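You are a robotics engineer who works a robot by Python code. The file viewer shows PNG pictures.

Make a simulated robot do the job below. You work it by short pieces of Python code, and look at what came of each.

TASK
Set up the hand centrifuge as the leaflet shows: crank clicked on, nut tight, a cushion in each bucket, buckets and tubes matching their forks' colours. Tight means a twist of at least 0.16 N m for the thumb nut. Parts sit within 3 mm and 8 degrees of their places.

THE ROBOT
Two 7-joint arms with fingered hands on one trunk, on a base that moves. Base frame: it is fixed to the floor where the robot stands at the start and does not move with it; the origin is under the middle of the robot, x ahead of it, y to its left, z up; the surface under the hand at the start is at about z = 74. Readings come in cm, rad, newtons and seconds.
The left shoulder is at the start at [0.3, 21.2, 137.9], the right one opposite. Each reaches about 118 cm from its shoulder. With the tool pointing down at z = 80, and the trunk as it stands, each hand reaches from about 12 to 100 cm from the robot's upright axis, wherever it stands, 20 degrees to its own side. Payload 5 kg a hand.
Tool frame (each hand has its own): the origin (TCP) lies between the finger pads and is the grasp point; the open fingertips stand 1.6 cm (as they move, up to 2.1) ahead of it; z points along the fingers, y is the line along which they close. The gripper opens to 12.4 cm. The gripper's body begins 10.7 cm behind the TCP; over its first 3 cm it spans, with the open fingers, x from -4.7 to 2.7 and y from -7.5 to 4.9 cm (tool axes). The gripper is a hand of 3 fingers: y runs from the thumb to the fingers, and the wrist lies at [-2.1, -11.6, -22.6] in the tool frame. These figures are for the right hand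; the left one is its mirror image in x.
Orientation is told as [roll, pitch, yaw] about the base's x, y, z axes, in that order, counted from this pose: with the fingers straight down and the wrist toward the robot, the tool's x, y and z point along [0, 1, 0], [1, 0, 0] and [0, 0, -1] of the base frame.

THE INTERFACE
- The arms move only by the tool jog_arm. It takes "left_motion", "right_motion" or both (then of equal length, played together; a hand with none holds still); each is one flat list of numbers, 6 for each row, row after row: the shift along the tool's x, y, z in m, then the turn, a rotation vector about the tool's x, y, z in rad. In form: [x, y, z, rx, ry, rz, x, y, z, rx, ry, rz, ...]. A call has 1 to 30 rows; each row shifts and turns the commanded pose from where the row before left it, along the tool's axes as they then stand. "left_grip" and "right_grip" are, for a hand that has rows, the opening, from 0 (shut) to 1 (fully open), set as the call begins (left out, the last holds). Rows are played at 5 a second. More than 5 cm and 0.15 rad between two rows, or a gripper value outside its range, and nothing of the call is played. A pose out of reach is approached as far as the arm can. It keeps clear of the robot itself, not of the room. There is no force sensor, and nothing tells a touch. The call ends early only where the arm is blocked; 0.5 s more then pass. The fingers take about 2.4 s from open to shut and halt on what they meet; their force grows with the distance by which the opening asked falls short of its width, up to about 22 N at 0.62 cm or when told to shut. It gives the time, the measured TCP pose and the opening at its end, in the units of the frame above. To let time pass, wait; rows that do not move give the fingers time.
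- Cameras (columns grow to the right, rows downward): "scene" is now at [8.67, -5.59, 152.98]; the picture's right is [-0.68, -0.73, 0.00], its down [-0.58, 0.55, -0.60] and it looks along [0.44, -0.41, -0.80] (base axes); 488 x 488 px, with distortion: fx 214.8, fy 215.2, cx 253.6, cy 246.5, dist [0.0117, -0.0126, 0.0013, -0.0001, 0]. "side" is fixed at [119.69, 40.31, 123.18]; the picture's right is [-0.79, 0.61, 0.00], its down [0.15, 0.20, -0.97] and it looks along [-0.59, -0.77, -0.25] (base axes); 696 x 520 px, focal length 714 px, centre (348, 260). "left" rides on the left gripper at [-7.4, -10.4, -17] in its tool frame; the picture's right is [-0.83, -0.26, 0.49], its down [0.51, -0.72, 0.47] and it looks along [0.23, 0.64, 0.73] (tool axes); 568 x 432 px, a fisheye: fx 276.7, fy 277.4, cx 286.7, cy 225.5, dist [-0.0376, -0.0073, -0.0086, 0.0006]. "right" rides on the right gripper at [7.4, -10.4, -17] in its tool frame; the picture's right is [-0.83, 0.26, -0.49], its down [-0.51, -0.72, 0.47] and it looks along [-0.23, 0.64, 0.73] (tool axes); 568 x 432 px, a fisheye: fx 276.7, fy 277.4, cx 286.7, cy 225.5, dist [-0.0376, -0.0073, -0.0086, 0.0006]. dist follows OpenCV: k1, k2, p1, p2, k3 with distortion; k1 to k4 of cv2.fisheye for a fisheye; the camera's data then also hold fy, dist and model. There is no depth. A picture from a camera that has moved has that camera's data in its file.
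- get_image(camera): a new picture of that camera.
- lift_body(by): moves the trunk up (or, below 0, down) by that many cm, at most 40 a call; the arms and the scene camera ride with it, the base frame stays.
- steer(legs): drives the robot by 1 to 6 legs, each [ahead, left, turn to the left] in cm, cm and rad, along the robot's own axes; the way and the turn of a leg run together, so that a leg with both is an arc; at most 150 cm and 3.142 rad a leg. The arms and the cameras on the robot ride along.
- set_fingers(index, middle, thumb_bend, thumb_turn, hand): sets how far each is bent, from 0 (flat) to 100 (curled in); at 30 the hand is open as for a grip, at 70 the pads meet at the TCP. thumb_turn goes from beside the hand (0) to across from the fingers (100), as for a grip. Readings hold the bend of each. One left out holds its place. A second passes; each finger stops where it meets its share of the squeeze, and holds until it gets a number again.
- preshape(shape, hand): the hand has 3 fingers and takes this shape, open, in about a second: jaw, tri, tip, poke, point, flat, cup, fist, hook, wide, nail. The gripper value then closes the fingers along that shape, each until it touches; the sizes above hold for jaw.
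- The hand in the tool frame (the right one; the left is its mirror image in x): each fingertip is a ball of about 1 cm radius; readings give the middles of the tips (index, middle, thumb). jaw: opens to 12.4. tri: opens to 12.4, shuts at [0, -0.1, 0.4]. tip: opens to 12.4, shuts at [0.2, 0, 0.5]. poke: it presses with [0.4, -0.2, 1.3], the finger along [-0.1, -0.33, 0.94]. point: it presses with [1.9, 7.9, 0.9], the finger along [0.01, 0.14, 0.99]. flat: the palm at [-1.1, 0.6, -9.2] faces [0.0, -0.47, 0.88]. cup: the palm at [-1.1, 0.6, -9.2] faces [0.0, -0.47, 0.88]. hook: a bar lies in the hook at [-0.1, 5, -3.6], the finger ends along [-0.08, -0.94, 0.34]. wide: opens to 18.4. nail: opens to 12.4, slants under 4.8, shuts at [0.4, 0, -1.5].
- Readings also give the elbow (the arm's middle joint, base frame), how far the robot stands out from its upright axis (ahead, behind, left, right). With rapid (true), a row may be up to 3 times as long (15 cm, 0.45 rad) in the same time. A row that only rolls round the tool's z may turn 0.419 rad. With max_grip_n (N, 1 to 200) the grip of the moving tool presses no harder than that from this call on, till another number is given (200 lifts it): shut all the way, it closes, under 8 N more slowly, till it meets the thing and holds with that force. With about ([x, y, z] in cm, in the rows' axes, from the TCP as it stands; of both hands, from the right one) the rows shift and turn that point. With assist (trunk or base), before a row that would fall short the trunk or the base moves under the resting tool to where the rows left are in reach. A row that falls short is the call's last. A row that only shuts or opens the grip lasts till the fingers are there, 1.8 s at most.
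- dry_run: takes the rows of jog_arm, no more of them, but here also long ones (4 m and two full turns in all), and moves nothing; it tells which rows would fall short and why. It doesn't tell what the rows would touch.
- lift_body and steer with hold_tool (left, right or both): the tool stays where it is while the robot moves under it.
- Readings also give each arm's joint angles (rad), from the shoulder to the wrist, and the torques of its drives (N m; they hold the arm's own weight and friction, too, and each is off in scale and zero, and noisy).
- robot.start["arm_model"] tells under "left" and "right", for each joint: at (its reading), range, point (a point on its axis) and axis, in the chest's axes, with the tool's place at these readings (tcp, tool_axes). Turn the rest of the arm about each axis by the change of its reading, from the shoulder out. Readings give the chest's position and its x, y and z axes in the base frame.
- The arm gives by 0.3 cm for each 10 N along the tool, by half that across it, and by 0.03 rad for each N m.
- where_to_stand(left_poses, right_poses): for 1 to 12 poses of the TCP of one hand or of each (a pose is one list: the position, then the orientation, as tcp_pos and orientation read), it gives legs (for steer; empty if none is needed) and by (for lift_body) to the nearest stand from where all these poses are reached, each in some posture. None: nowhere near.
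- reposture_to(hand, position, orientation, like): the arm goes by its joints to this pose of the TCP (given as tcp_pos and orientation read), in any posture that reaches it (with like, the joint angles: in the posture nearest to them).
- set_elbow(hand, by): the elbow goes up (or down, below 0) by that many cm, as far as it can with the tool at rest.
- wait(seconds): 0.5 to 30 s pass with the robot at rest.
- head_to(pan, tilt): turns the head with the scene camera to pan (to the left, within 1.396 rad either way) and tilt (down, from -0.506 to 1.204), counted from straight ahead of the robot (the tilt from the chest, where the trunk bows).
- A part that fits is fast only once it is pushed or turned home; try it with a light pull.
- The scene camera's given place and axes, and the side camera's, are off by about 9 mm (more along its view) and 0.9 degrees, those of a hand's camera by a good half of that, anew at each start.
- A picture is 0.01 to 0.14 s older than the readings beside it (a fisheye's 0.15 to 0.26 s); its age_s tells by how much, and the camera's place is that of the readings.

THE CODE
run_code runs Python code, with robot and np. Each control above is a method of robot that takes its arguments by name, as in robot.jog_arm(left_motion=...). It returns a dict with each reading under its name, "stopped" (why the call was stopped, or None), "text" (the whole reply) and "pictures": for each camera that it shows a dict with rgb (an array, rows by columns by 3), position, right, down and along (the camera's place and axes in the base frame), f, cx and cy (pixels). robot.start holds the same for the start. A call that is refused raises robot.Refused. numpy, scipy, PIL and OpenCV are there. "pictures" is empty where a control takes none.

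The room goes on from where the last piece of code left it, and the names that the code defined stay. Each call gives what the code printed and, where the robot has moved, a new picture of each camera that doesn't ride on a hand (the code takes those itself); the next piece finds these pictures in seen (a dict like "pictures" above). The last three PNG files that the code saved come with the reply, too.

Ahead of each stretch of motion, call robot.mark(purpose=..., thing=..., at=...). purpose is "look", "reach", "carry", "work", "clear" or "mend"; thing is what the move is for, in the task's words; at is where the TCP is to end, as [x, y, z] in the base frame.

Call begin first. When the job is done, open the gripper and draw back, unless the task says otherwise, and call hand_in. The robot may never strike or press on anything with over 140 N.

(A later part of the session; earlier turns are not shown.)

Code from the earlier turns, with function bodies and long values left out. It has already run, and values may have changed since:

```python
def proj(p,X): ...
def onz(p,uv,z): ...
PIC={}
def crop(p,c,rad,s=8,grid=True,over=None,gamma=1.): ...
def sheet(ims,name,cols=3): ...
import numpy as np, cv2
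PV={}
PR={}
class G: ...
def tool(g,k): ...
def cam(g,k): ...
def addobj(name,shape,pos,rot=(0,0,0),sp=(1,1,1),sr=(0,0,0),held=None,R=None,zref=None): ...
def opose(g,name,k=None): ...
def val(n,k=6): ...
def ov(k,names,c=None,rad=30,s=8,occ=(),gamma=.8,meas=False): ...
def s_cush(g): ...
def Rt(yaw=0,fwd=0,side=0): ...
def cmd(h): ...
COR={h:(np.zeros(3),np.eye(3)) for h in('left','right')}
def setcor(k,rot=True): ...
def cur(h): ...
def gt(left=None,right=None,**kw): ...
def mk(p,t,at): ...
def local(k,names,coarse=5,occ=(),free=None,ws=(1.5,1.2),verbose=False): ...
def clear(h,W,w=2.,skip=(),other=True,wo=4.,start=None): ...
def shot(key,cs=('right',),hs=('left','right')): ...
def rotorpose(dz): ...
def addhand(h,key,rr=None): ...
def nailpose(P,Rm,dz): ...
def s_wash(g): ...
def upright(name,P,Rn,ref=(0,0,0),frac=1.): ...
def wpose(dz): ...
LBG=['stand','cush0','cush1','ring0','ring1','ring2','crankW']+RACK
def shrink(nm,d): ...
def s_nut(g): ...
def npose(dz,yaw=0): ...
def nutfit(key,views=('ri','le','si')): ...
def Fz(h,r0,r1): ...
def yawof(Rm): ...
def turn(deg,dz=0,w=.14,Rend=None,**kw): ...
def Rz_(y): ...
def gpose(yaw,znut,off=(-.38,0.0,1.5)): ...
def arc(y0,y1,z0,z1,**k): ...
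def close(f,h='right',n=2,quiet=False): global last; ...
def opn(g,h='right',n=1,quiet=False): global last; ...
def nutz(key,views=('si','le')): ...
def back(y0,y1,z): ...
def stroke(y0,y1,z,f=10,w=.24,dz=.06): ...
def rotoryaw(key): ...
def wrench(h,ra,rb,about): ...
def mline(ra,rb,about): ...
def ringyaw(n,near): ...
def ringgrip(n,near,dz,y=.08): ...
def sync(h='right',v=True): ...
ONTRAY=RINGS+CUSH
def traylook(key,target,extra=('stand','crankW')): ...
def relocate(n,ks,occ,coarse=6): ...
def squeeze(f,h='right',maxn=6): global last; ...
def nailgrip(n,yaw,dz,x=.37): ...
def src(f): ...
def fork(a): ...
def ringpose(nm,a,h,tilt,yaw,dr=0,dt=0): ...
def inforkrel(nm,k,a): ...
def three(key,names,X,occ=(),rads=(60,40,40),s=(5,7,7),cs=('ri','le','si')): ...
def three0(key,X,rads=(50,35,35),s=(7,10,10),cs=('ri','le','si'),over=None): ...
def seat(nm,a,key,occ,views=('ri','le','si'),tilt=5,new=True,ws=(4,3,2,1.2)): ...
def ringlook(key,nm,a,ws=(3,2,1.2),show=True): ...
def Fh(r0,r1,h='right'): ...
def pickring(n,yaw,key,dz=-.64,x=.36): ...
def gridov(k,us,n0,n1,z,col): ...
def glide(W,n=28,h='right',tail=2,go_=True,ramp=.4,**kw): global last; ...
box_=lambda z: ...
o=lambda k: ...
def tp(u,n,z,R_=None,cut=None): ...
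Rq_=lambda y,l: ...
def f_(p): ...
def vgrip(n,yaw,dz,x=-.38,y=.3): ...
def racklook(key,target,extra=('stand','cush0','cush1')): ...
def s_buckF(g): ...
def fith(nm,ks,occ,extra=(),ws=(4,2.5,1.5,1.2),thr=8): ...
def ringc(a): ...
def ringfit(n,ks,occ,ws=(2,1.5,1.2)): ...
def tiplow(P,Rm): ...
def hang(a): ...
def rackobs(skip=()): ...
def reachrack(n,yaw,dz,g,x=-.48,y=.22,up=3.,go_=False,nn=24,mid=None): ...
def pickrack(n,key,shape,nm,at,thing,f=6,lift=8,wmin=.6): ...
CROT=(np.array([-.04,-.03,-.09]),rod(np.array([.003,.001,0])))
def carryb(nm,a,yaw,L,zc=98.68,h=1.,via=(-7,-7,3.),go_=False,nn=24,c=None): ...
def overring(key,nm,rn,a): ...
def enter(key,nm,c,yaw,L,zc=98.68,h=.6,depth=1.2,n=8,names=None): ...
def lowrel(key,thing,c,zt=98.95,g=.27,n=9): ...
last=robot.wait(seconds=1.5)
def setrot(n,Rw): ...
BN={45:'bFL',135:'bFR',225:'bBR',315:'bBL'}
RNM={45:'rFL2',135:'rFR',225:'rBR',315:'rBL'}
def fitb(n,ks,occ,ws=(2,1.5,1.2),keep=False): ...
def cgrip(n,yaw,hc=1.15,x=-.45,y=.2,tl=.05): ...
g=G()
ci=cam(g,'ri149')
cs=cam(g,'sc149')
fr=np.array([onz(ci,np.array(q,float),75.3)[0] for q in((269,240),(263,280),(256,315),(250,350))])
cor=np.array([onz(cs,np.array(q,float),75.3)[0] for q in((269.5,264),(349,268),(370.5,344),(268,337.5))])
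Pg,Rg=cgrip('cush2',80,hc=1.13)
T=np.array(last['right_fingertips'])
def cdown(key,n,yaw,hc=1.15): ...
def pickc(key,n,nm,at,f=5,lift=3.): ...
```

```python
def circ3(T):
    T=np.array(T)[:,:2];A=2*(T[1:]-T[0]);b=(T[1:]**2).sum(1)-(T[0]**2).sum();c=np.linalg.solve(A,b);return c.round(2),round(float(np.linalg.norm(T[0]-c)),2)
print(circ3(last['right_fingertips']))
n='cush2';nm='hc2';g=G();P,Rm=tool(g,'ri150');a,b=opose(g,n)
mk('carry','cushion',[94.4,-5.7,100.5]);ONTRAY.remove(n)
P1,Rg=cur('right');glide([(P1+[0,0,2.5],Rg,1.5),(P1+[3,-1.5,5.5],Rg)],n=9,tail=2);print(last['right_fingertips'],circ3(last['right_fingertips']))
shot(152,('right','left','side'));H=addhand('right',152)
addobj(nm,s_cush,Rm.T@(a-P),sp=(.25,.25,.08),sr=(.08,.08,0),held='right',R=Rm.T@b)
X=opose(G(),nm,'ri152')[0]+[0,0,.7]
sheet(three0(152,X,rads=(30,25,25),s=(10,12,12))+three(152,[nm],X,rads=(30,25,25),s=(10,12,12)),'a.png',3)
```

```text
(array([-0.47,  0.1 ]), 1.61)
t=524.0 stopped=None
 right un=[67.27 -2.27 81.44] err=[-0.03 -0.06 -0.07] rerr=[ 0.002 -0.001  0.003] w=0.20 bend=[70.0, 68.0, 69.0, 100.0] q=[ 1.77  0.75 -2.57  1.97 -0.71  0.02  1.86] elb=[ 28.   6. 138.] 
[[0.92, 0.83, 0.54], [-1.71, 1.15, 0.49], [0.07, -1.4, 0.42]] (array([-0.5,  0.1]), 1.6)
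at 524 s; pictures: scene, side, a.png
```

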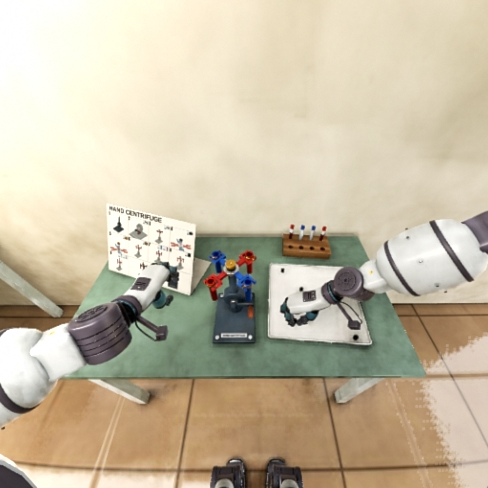

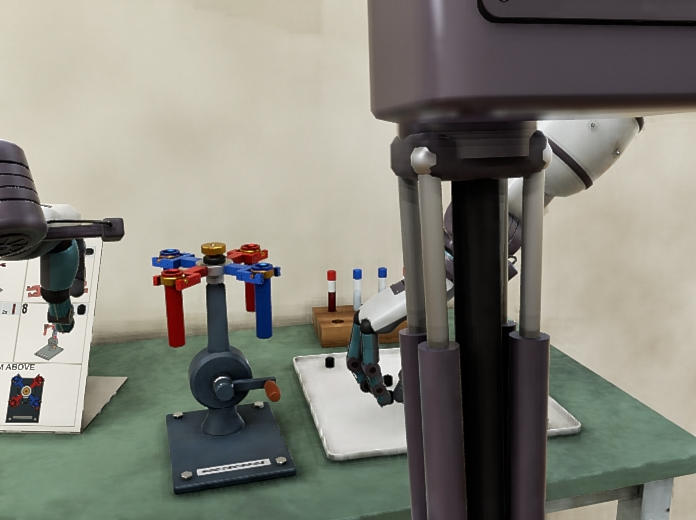

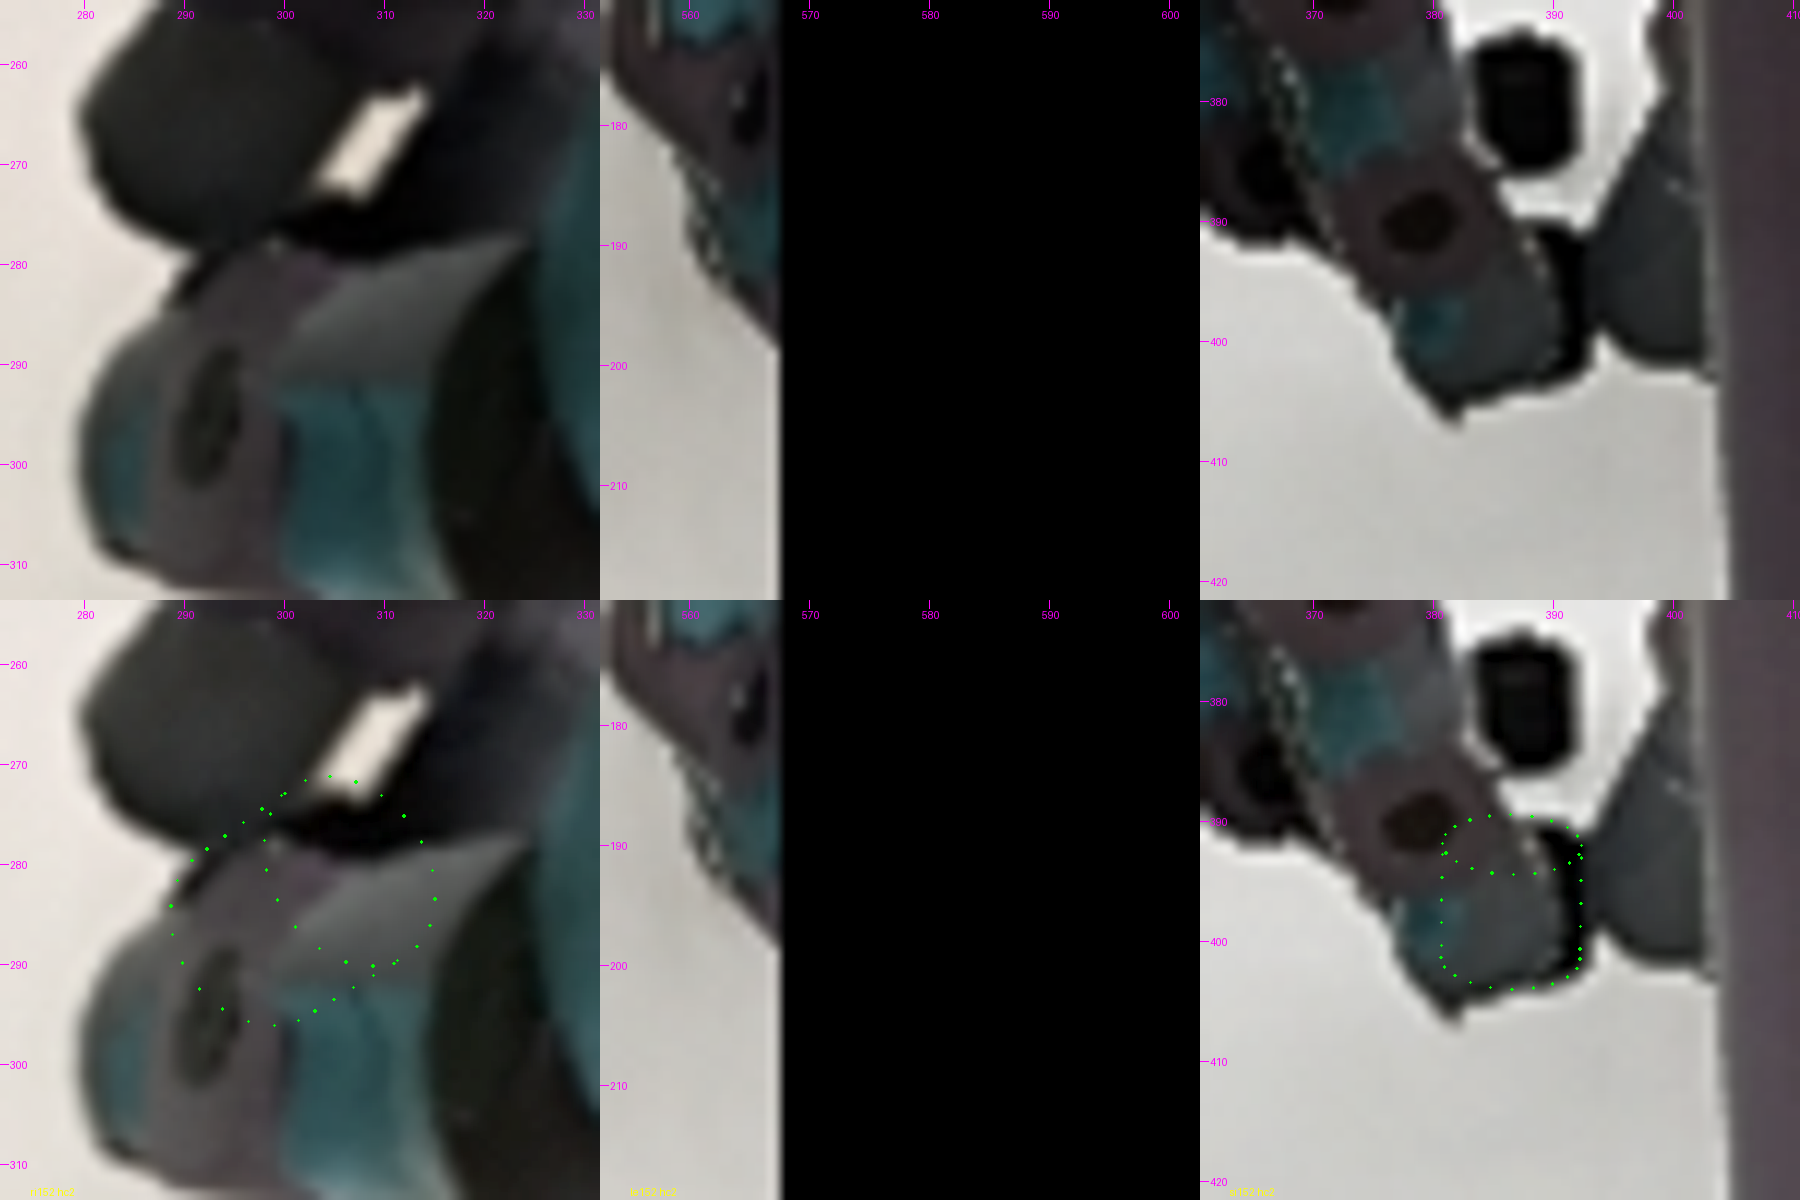

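```python
PV['hc2.1']-=.09;PR['hc2.1']=(PV['hc2.1'],.1);PR['hc2.0']=(PV['hc2.0'],.1)
print(val('hc2'))
occB=['nutW','rotorW','stand']+list(RNM.values())
for n in BN.values(): PR[n+'.2']=(99.2,.04);PV[n+'.2']=99.2
local('le149',['rotorW','stand'],coarse=3,occ=['nutW','crankW']+list(BN.values()))
for a,n in BN.items():
    fitb(n,['le149','si149','si152']+(['ri146'] if a!=315 else ['ri130']),['Hri146' if a!=315 else addhand('right',130,PIC['ri130']['r'])]*0+occB+[x for x in BN.values() if x!=n])
for c in('le149','si149','ri146'): 
    d=cam(G(),c)['position']-[94.2,-6,99.2];print(c,d.round(1),np.degrees(np.arctan2(d[1],d[0])).round(),np.degrees(np.arctan2(d[2],np.hypot(d[0],d[1]))).round())
def carryc(nm,a,yaw,h=.5,mid=None,nn=28):
    COR['right']=CROT;c=opose(G(),BN[a])[0]
    Ph,Rh=upright(nm,c+[0,0,h],Rt(yaw));P,Rg=cur('right')
    W=mid(P,Rg,Ph,Rh)+[(Ph+[0,0,3.2],Rh,2.5),(Ph,Rh)]
    clear('right',W[:-1],w=.5);glide(W,n=nn,go_=False);return W
W=carryc('hc2',45,42,mid=lambda P,Rg,Ph,Rh:[(np.array([70.5,-3,104.5]),Rt(58),9),(np.array([85,-4,105.]),Rh,6)])
Xc=np.array([88.65,-11.45,97.])
sheet([ov(k,list(BN.values()),c=proj(cam(G(),k),Xc[None])[0],rad=r_,s=s_,occ=occB) for k,r_,s_ in(('le149',110,4),('si149',80,5))],'a.png',2)
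```

```text
[-0.486  0.094  1.589  0.     0.     0.   ]
bFL [94.24 -6.08 99.25] [-0.005 -0.012  1.   ] [0.008 0.012 0.008] [('le149', 106, 0.25), ('si149', 114, 0.25), ('si152', 114, 0.24), ('ri146', 88, 0.43)]
bFR [83.25 -5.87 99.26] [-0.002  0.001  1.   ] [0.009 0.011 0.009] [('le149', 108, 0.18), ('si149', 114, 0.26), ('si152', 114, 0.25), ('ri146', 75, 0.21)]
bBR [ 83.11 -16.65  99.21] [0.011 0.045 0.999] [0.015 0.034 0.016] [('le149', 81, 0.42), ('si149', 93, 0.21), ('si152', 94, 0.22), ('ri146', 91, 0.49)]
bBL [ 94.06 -16.86  99.32] [-0.002 -0.002  1.   ] [0.01  0.015 0.011] [('le149', 108, 0.38), ('si149', 89, 0.24), ('si152', 89, 0.24), ('ri130', 79, 0.24)]
le149 [ 5.7 18.1  8.3] 73.0 24.0
si149 [ 2.9 86.6 23.3] 88.0 15.0
ri146 [-5.5 12.8 16.6] 113.0 50.0
{'column': (3.9, 5, [90.0, -5.0, 105.0]), 'rotor': (4.2, 5, [94.0, -6.0, 105.0]), 'hang': (3.7, 10, [94.0, -6.0, 105.0]), 'table': (5.4, 10, [67.0, -2.0, 81.0]), 'other': (6.5, 2, [94.0, -6.0, 105.0])}
max step [2.616 0.057] right hand would fall short: row 20, 21, 22, 24 (row 20: joint 5, 7 at its end (1 is at the shoulder); short by 1.7 cm and 0.017 rad; another posture of the arm reaches the last pose; with assist the robot looks for a place from which the rows are in reach)
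at 524 s; pictures: scene, side, a.png
```

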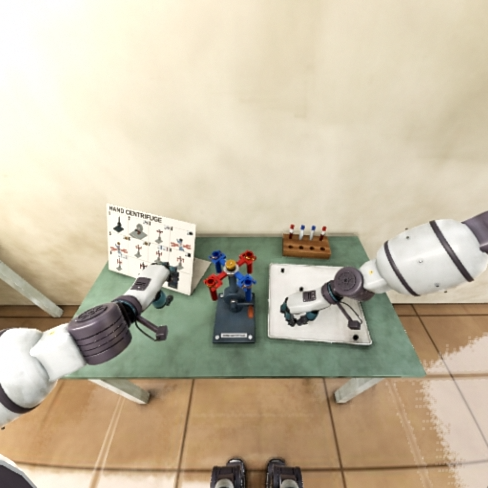

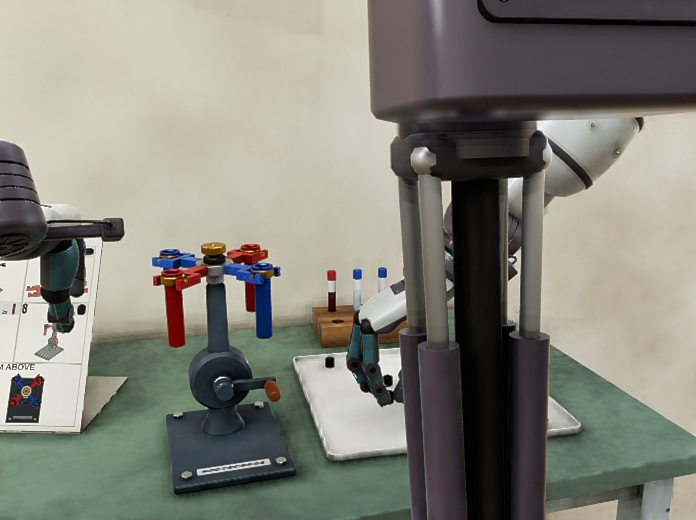

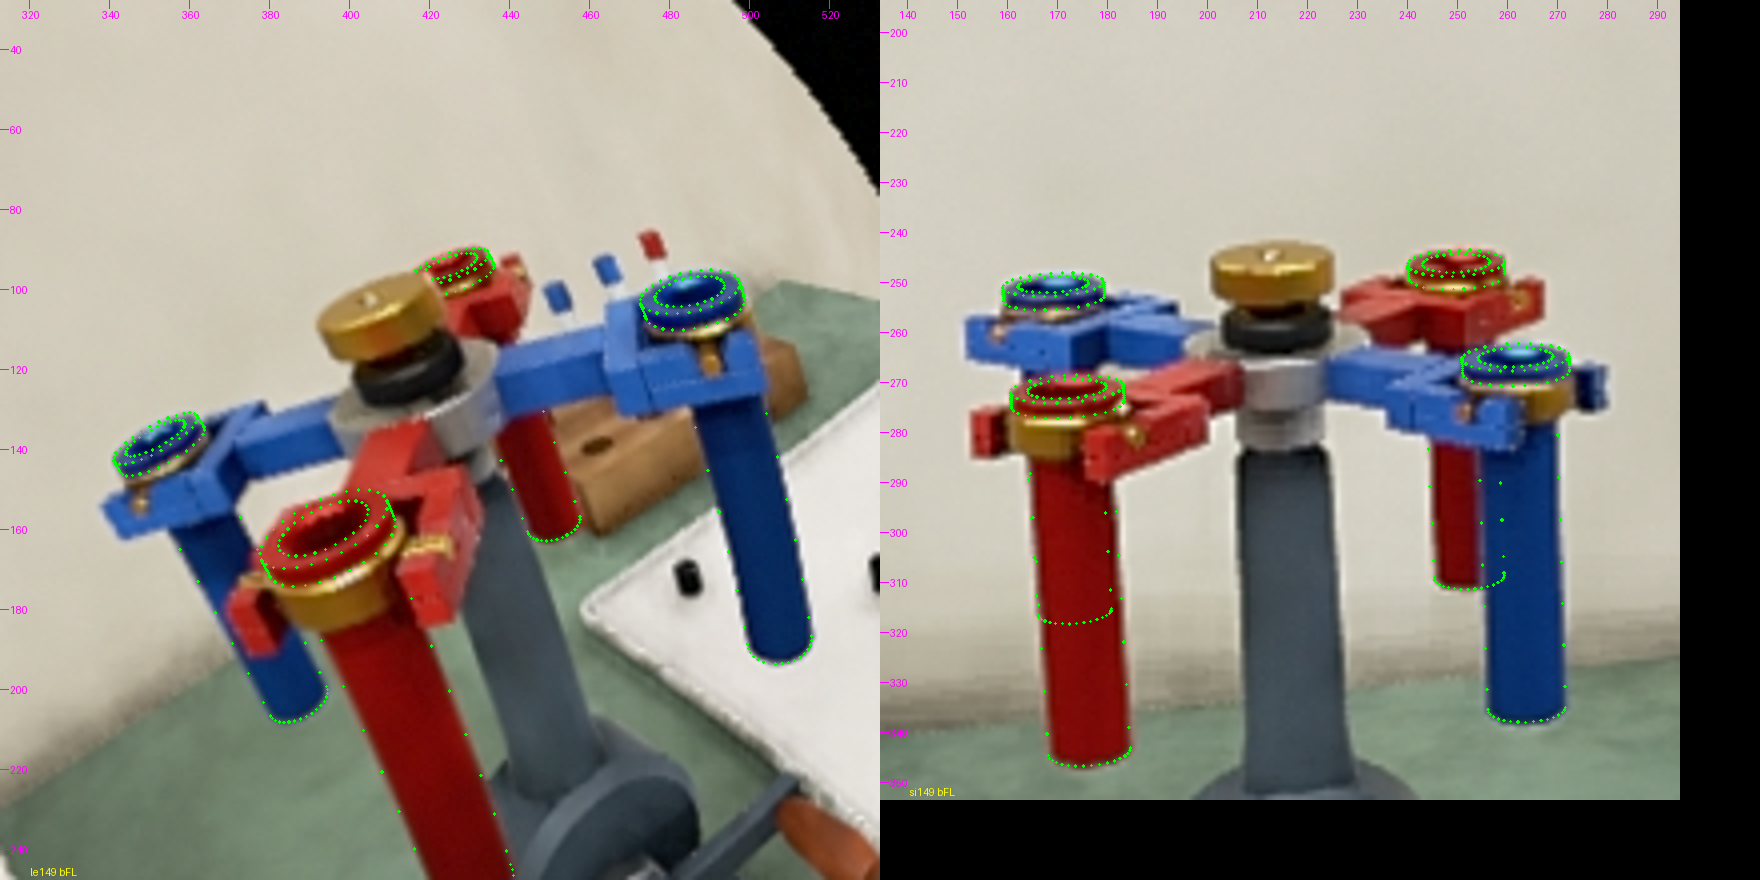

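```python
print({j:(v['range']) for j,v in enumerate(robot.start['arm_model']['right']['joints'])} if 'joints' in robot.start['arm_model']['right'] else robot.start['arm_model']['right'].keys())
for y1,z1,yaw in((55,85,58),(45,85,58),(65,83,58),(80,95,65),(80,95,80),(90,95,90)):
    print(y1,z1,yaw)
    W=carryc('hc2',45,yaw,mid=lambda P,Rg,Ph,Rh:[(np.array([67.5,-2.5,z1]),Rt(y1),3),(np.array([70.5,-3,104.5]),Rh,9),(np.array([85,-4,105.]),Rh,6)])
```

```text
dict_keys(['at', 'range', 'point', 'axis', 'slides', 'tcp', 'tool_axes'])
55 85 58
{'column': (4.0, 5, [90.0, -5.0, 105.0]), 'rotor': (4.2, 5, [93.0, -5.0, 105.0]), 'hang': (3.7, 10, [94.0, -6.0, 105.0]), 'table': (5.4, 10, [67.0, -2.0, 81.0]), 'other': (6.4, 2, [94.0, -6.0, 105.0])}
max step [3.006 0.086] every row is in reach
45 85 58
{'column': (4.0, 5, [90.0, -5.0, 105.0]), 'rotor': (4.2, 5, [93.0, -5.0, 105.0]), 'hang': (3.7, 10, [94.0, -6.0, 105.0]), 'table': (5.4, 10, [67.0, -2.0, 81.0]), 'other': (6.4, 2, [94.0, -6.0, 105.0])}
max step [3.218 0.107] every row is in reach
65 83 58
{'column': (4.0, 5, [90.0, -5.0, 105.0]), 'rotor': (4.2, 5, [93.0, -5.0, 105.0]), 'hang': (3.7, 10, [94.0, -6.0, 105.0]), 'table': (5.4, 10, [67.0, -2.0, 81.0]), 'other': (6.4, 2, [94.0, -6.0, 105.0])}
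max step [2.886 0.064] every row is in reach
80 95 65
{'column': (4.0, 5, [90.0, -5.0, 105.0]), 'rotor': (4.2, 5, [92.0, -5.0, 105.0]), 'hang': (3.7, 10, [94.0, -6.0, 105.0]), 'table': (5.4, 10, [67.0, -2.0, 81.0]), 'other': (6.4, 2, [94.0, -6.0, 105.0])}
max step [2.775 0.061] every row is in reach
80 95 80
{'column': (4.2, 5, [90.0, -5.0, 105.0]), 'rotor': (4.2, 5, [92.0, -5.0, 105.0]), 'hang': (3.7, 10, [94.0, -6.0, 105.0]), 'table': (5.4, 10, [67.0, -2.0, 81.0]), 'other': (6.6, 2, [94.0, -6.0, 105.0])}
max step [2.685 0.012] every row is in reach
90 95 90
{'column': (4.4, 5, [90.0, -5.0, 105.0]), 'rotor': (4.2, 10, [94.0, -6.0, 105.0]), 'hang': (3.7, 10, [94.0, -6.0, 105.0]), 'table': (5.4, 10, [67.0, -2.0, 81.0]), 'other': (6.8, 7, [94.0, -6.0, 105.0])}
max step [2.715 0.03 ] every row is in reach
at 524 s; pictures: scene, side
```

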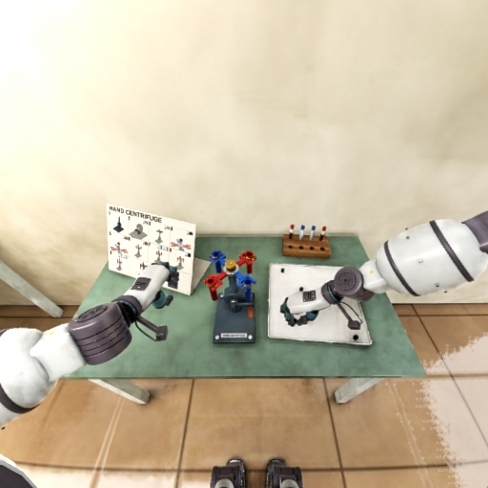

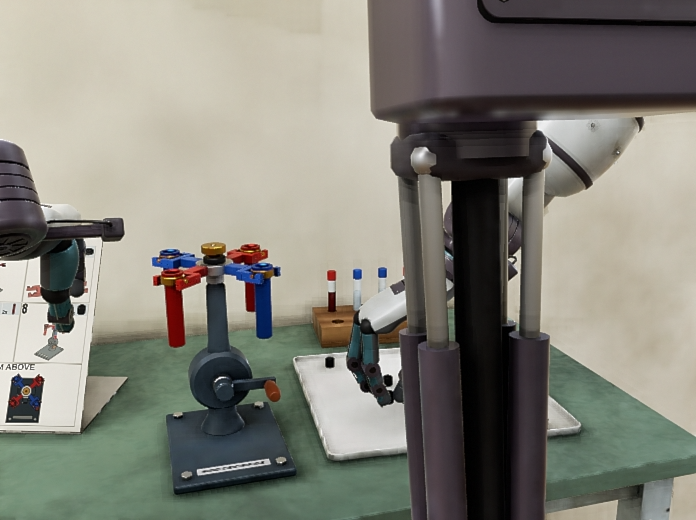

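```python
print(robot.start['arm_model']['right']['range'])
W=carryc('hc2',45,58,mid=lambda P,Rg,Ph,Rh:[(np.array([67.8,-2.5,86.]),Rt(58),3),(np.array([70.5,-3,104.5]),Rh,9),(np.array([85,-4,105.]),Rh,6)],nn=27)
gt(right=W+[(W[-1][0]+[0,0,5],Rt(40)),(np.array([60,-40,92.]),Rt(28))],dry=True)
glide(W,n=27,tail=3);print(last['right_fingertips'],circ3(last['right_fingertips']))
def overb(key,nm,a,show=True):
    shot(key,('right','left','side'));H=addhand('right',key);k=str(key);n=BN[a]
    oth=[x for x in BN.values()]
    local('le'+k,['rotorW','stand'],coarse=3,occ=[H,'nutW','crankW']+oth);local('ri'+k,['rotorW'],coarse=3,occ=[H,'nutW']+oth)
    g=G();p,Rm=opose(g,nm,'ri'+k);q=opose(g,n)[0];print('T',val('Tri'+k),'part',p.round(2),'mouth',q.round(2),'diff',(p-q).round(2))
    X=q+[0,0,.5]
    sheet(three0(key,X,rads=(30,25,20),s=(10,12,15))+three(key,[nm,n],X,occ=['nutW'],rads=(30,25,20),s=(10,12,15)),'a.png',3);return H
H=overb(153,'hc2',45)
```

```text
[[-1.15192, 2.96706], [-0.40143, 2.56563], [-2.56563, 2.56563], [0.03491, 2.51327], [-2.86234, 2.86234], [-2.00713, 2.00713], [-3.00197, 3.00197]]
{'column': (4.0, 5, [90.0, -5.0, 105.0]), 'rotor': (4.2, 5, [93.0, -5.0, 105.0]), 'hang': (3.7, 10, [94.0, -6.0, 105.0]), 'table': (5.4, 10, [67.0, -2.0, 81.0]), 'other': (6.4, 2, [94.0, -6.0, 105.0])}
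max step [3.026 0.078] every row is in reach
35 right hand would fall short: row 9, 10, 11 (row 9: joint 5, 7 at its end (1 is at the shoulder); short by 0.3 cm and 0.052 rad; another posture of the arm reaches the last pose; with assist the robot looks for a place from which the rows are in reach)
t=531.5 stopped=None
 right un=[ 94.43  -5.55 101.41] err=[ 0.04  0.01 -0.01] rerr=[-0.004 -0.005 -0.001] w=0.14 bend=[70.0, 68.0, 69.0, 100.0] q=[ 0.47  0.04 -0.6   2.12 -2.67  1.68  2.99] elb=[59. 24. 94.] 
[[0.84, 0.94, 0.39], [-1.71, 1.15, 0.49], [0.05, -1.41, 0.4]] (array([-0.51,  0.09]), 1.6)
T [ 0.04  -0.068  0.108 -0.004 -0.     0.003] part [94.29 -6.17 99.88] mouth [94.24 -6.08 99.25] diff [ 0.05 -0.09  0.63]
at 532 s; pictures: scene, side, a.png
```

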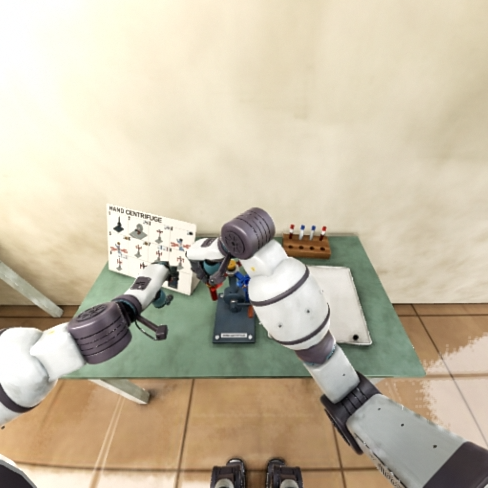

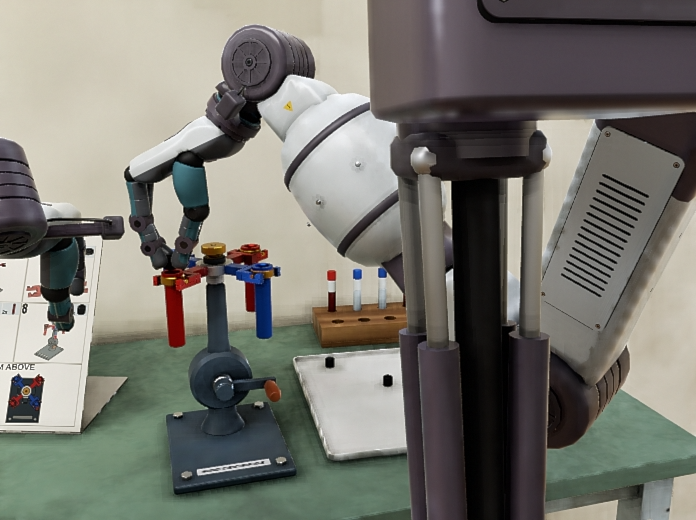

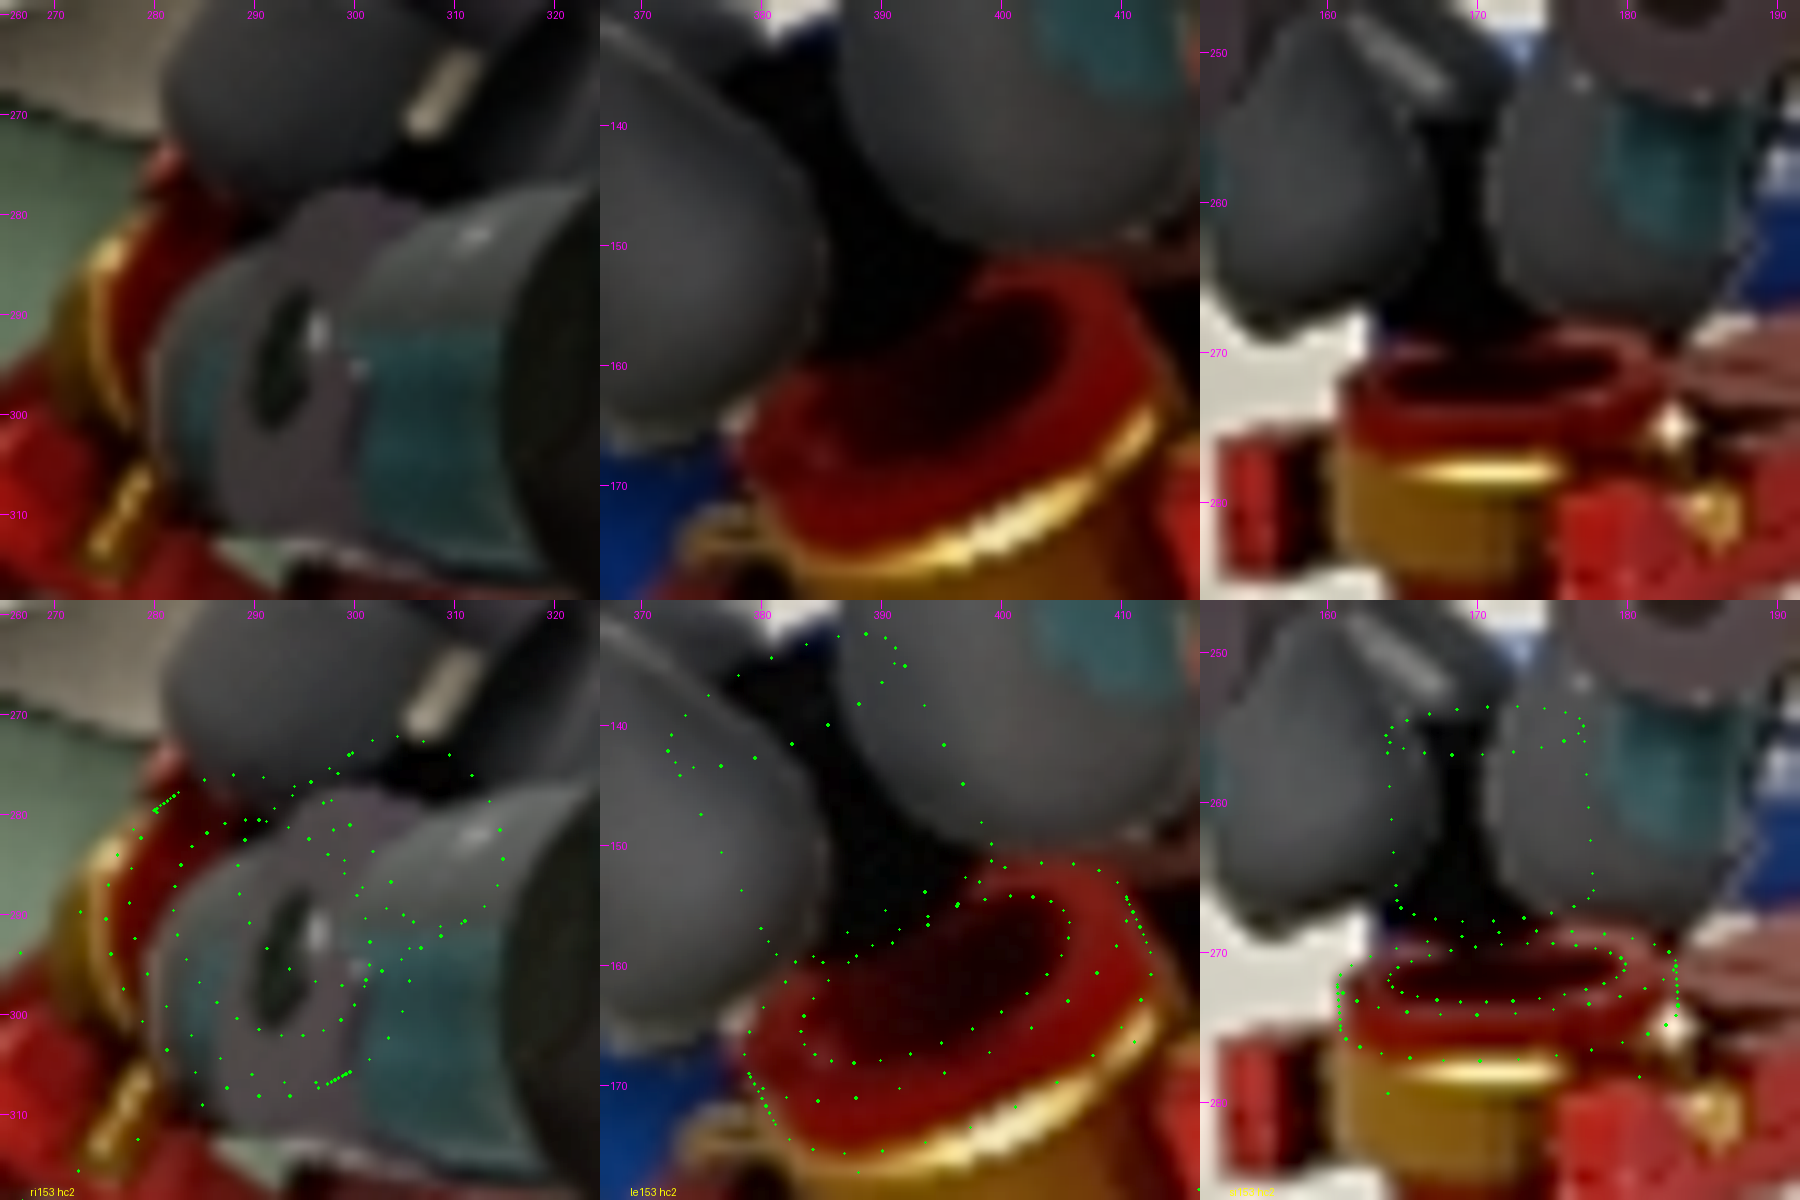

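```python
def bright(key,X,names=None,rads=(25,22,16),s=(12,14,19),gm=.5):
    key=str(key);o=[]
    for c,r_,s_ in zip(('ri','le','si'),rads,s):
        cc=proj(cam(G(),c+key),np.array(X)[None])[0]
        o.append(crop(PIC[c+key],cc,r_,s_,gamma=gm) if not names else ov(c+key,names,c=cc,rad=r_,s=s_,gamma=gm))
    return o
X=opose(G(),'bFL')[0]+[0,0,.8]
sheet(bright(153,X)+bright(153,X,['hc2']),'a.png',3)
print(val('Tle153'))
```

```text
[-0.013  0.013  0.042  0.001 -0.001  0.003]
at 532 s; pictures: a.png
```

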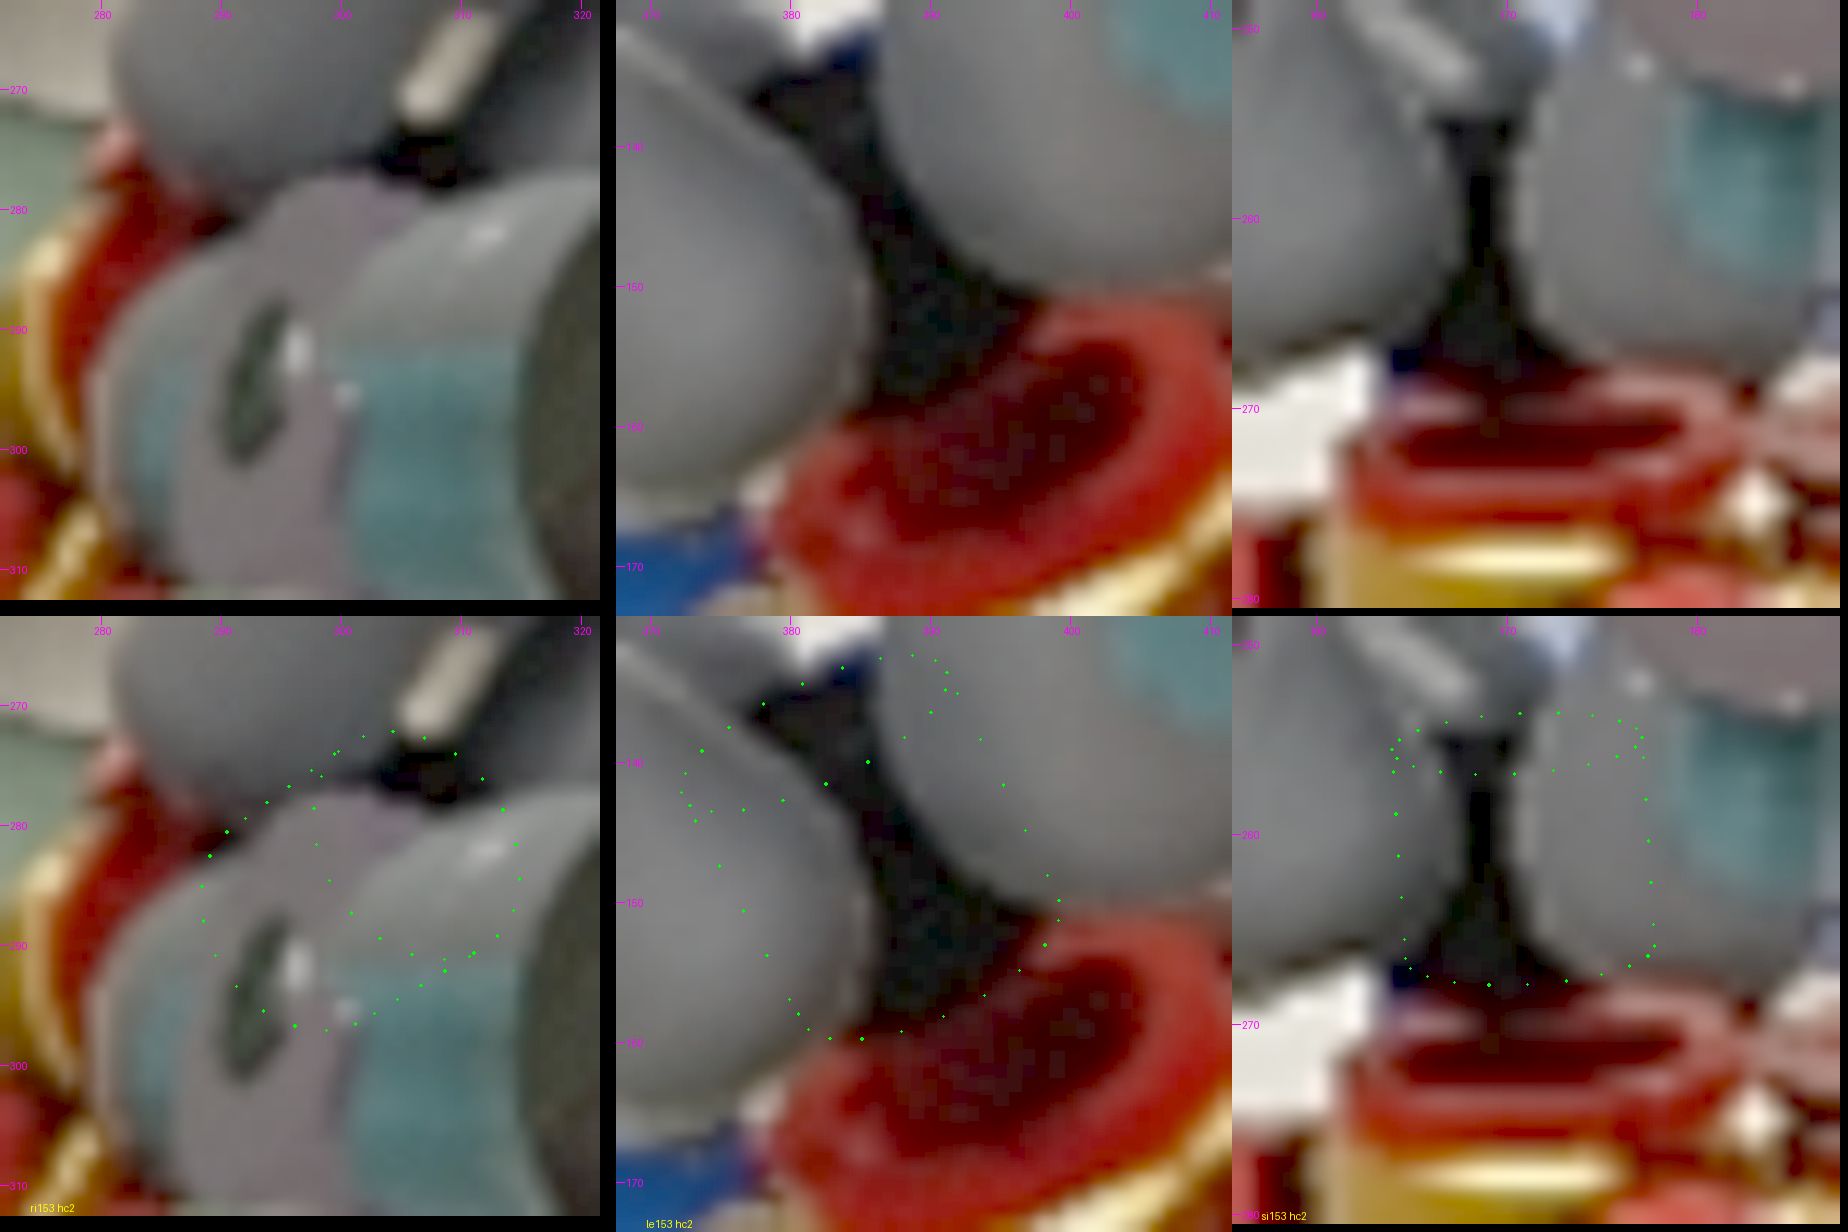

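```python
P,Rg=cur('right');r0=last
W=[(P+[-.04,.08,-.25],Rg,.1),(P+[-.04,.08,-.72],Rg)]
glide(W,n=5,go_=False)
glide(W,n=5,tail=3);print(Fh(r0,last).round(1),last['right_fingertips'])
H=overb(154,'hc2',45)
sheet(bright(154,X-[0,0,.4])+bright(154,X-[0,0,.4],['hc2','bFL']),'a.png',3)
```

```text
max step [0.225 0.   ] every row is in reach
t=533.2 stopped=None
 right un=[ 94.3   -5.45 100.91] err=[-0.05  0.02  0.21] rerr=[-0.004 -0.005 -0.001] w=0.14 bend=[70.0, 68.0, 69.0, 100.0] q=[ 0.46  0.05 -0.6   2.12 -2.68  1.67  2.99] elb=[59. 24. 94.] 
[-0.1  0.3 -1.3] [[0.84, 0.94, 0.39], [-1.71, 1.15, 0.49], [0.05, -1.41, 0.4]]
T [-0.075 -0.108 -0.029 -0.    -0.002  0.001] part [94.21 -5.99 99.18] mouth [94.24 -6.08 99.25] diff [-0.02  0.09 -0.07]
at 533 s; pictures: scene, side, a.png
```

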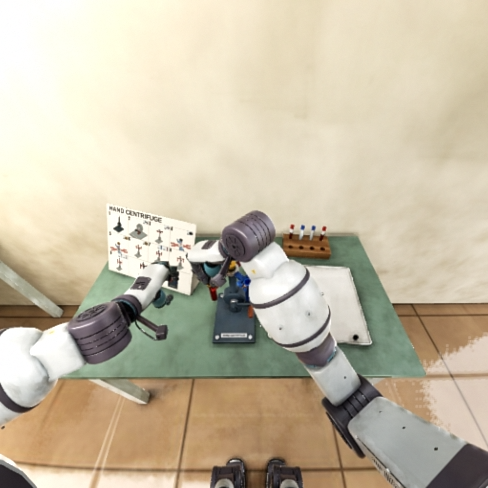

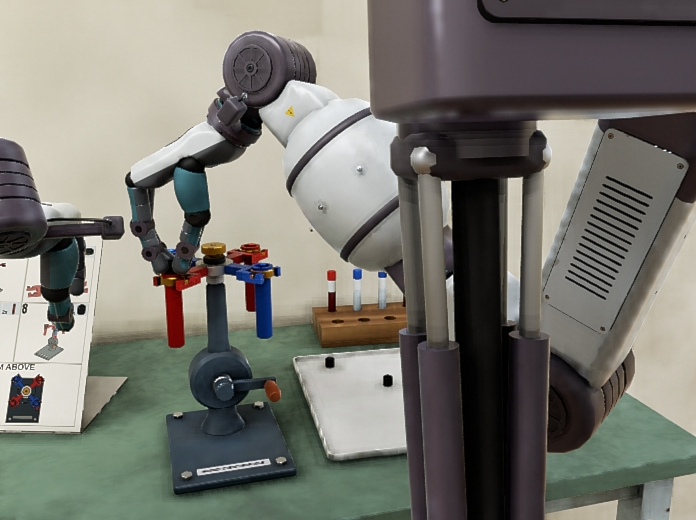

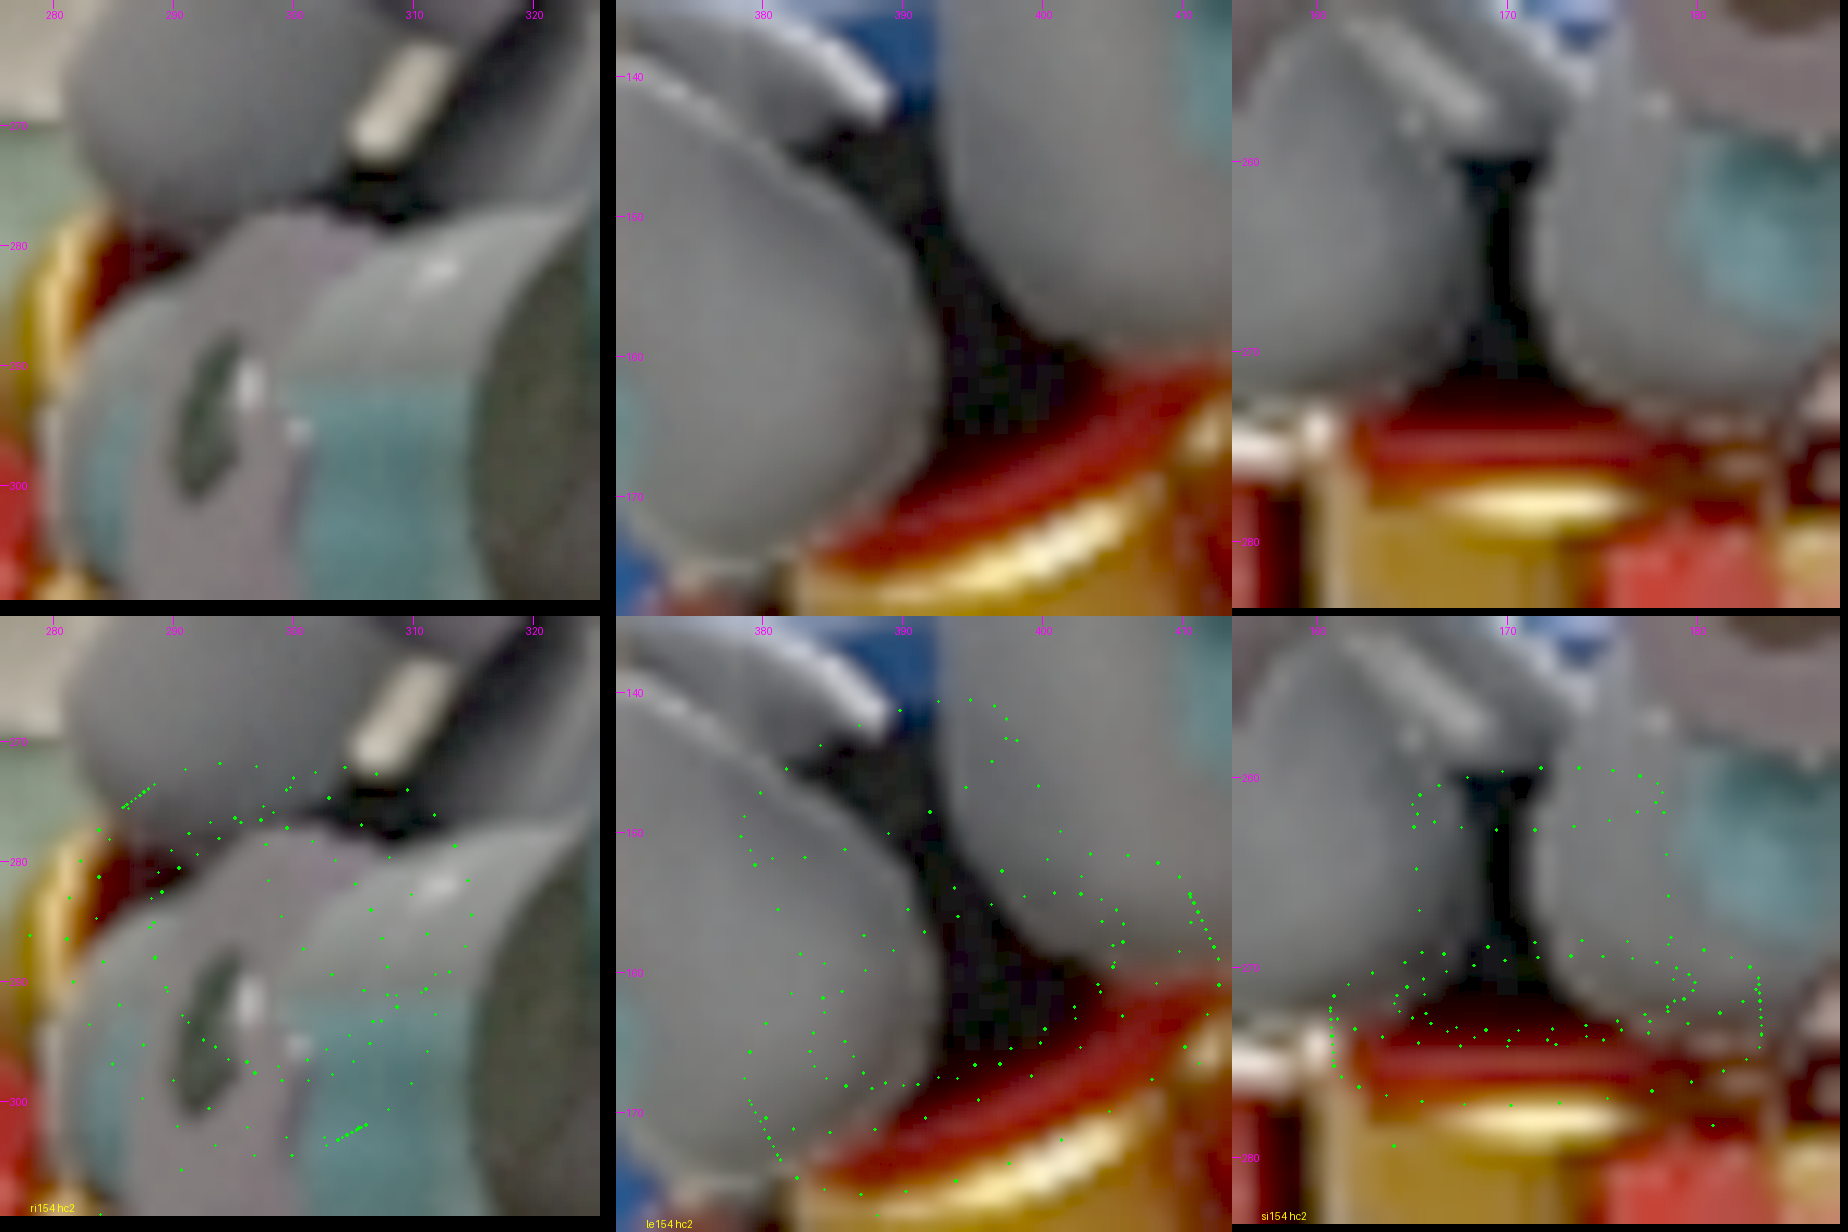

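```python
mk('clear','cushion',cur('right')[0]+[0,0,4])
opn(.125,n=1)
shot(155,('right','left','side'))
sheet(bright(155,X-[0,0,.4]),'a.png',3)
```

```text
t=534.7 stopped=None
 right un=[ 94.28  -5.44 100.9 ] err=[-0.07  0.03  0.2 ] rerr=[-0.004 -0.005 -0.001] w=1.51 bend=[65.0, 64.0, 65.0, 100.0] q=[ 0.46  0.05 -0.6   2.12 -2.68  1.67  2.99] elb=[59. 24. 94.] 
[[0.94, 1.75, 0.48], [-1.48, 1.84, 0.48], [0.03, -1.93, 0.47]]
at 535 s; pictures: scene, side, a.png
```

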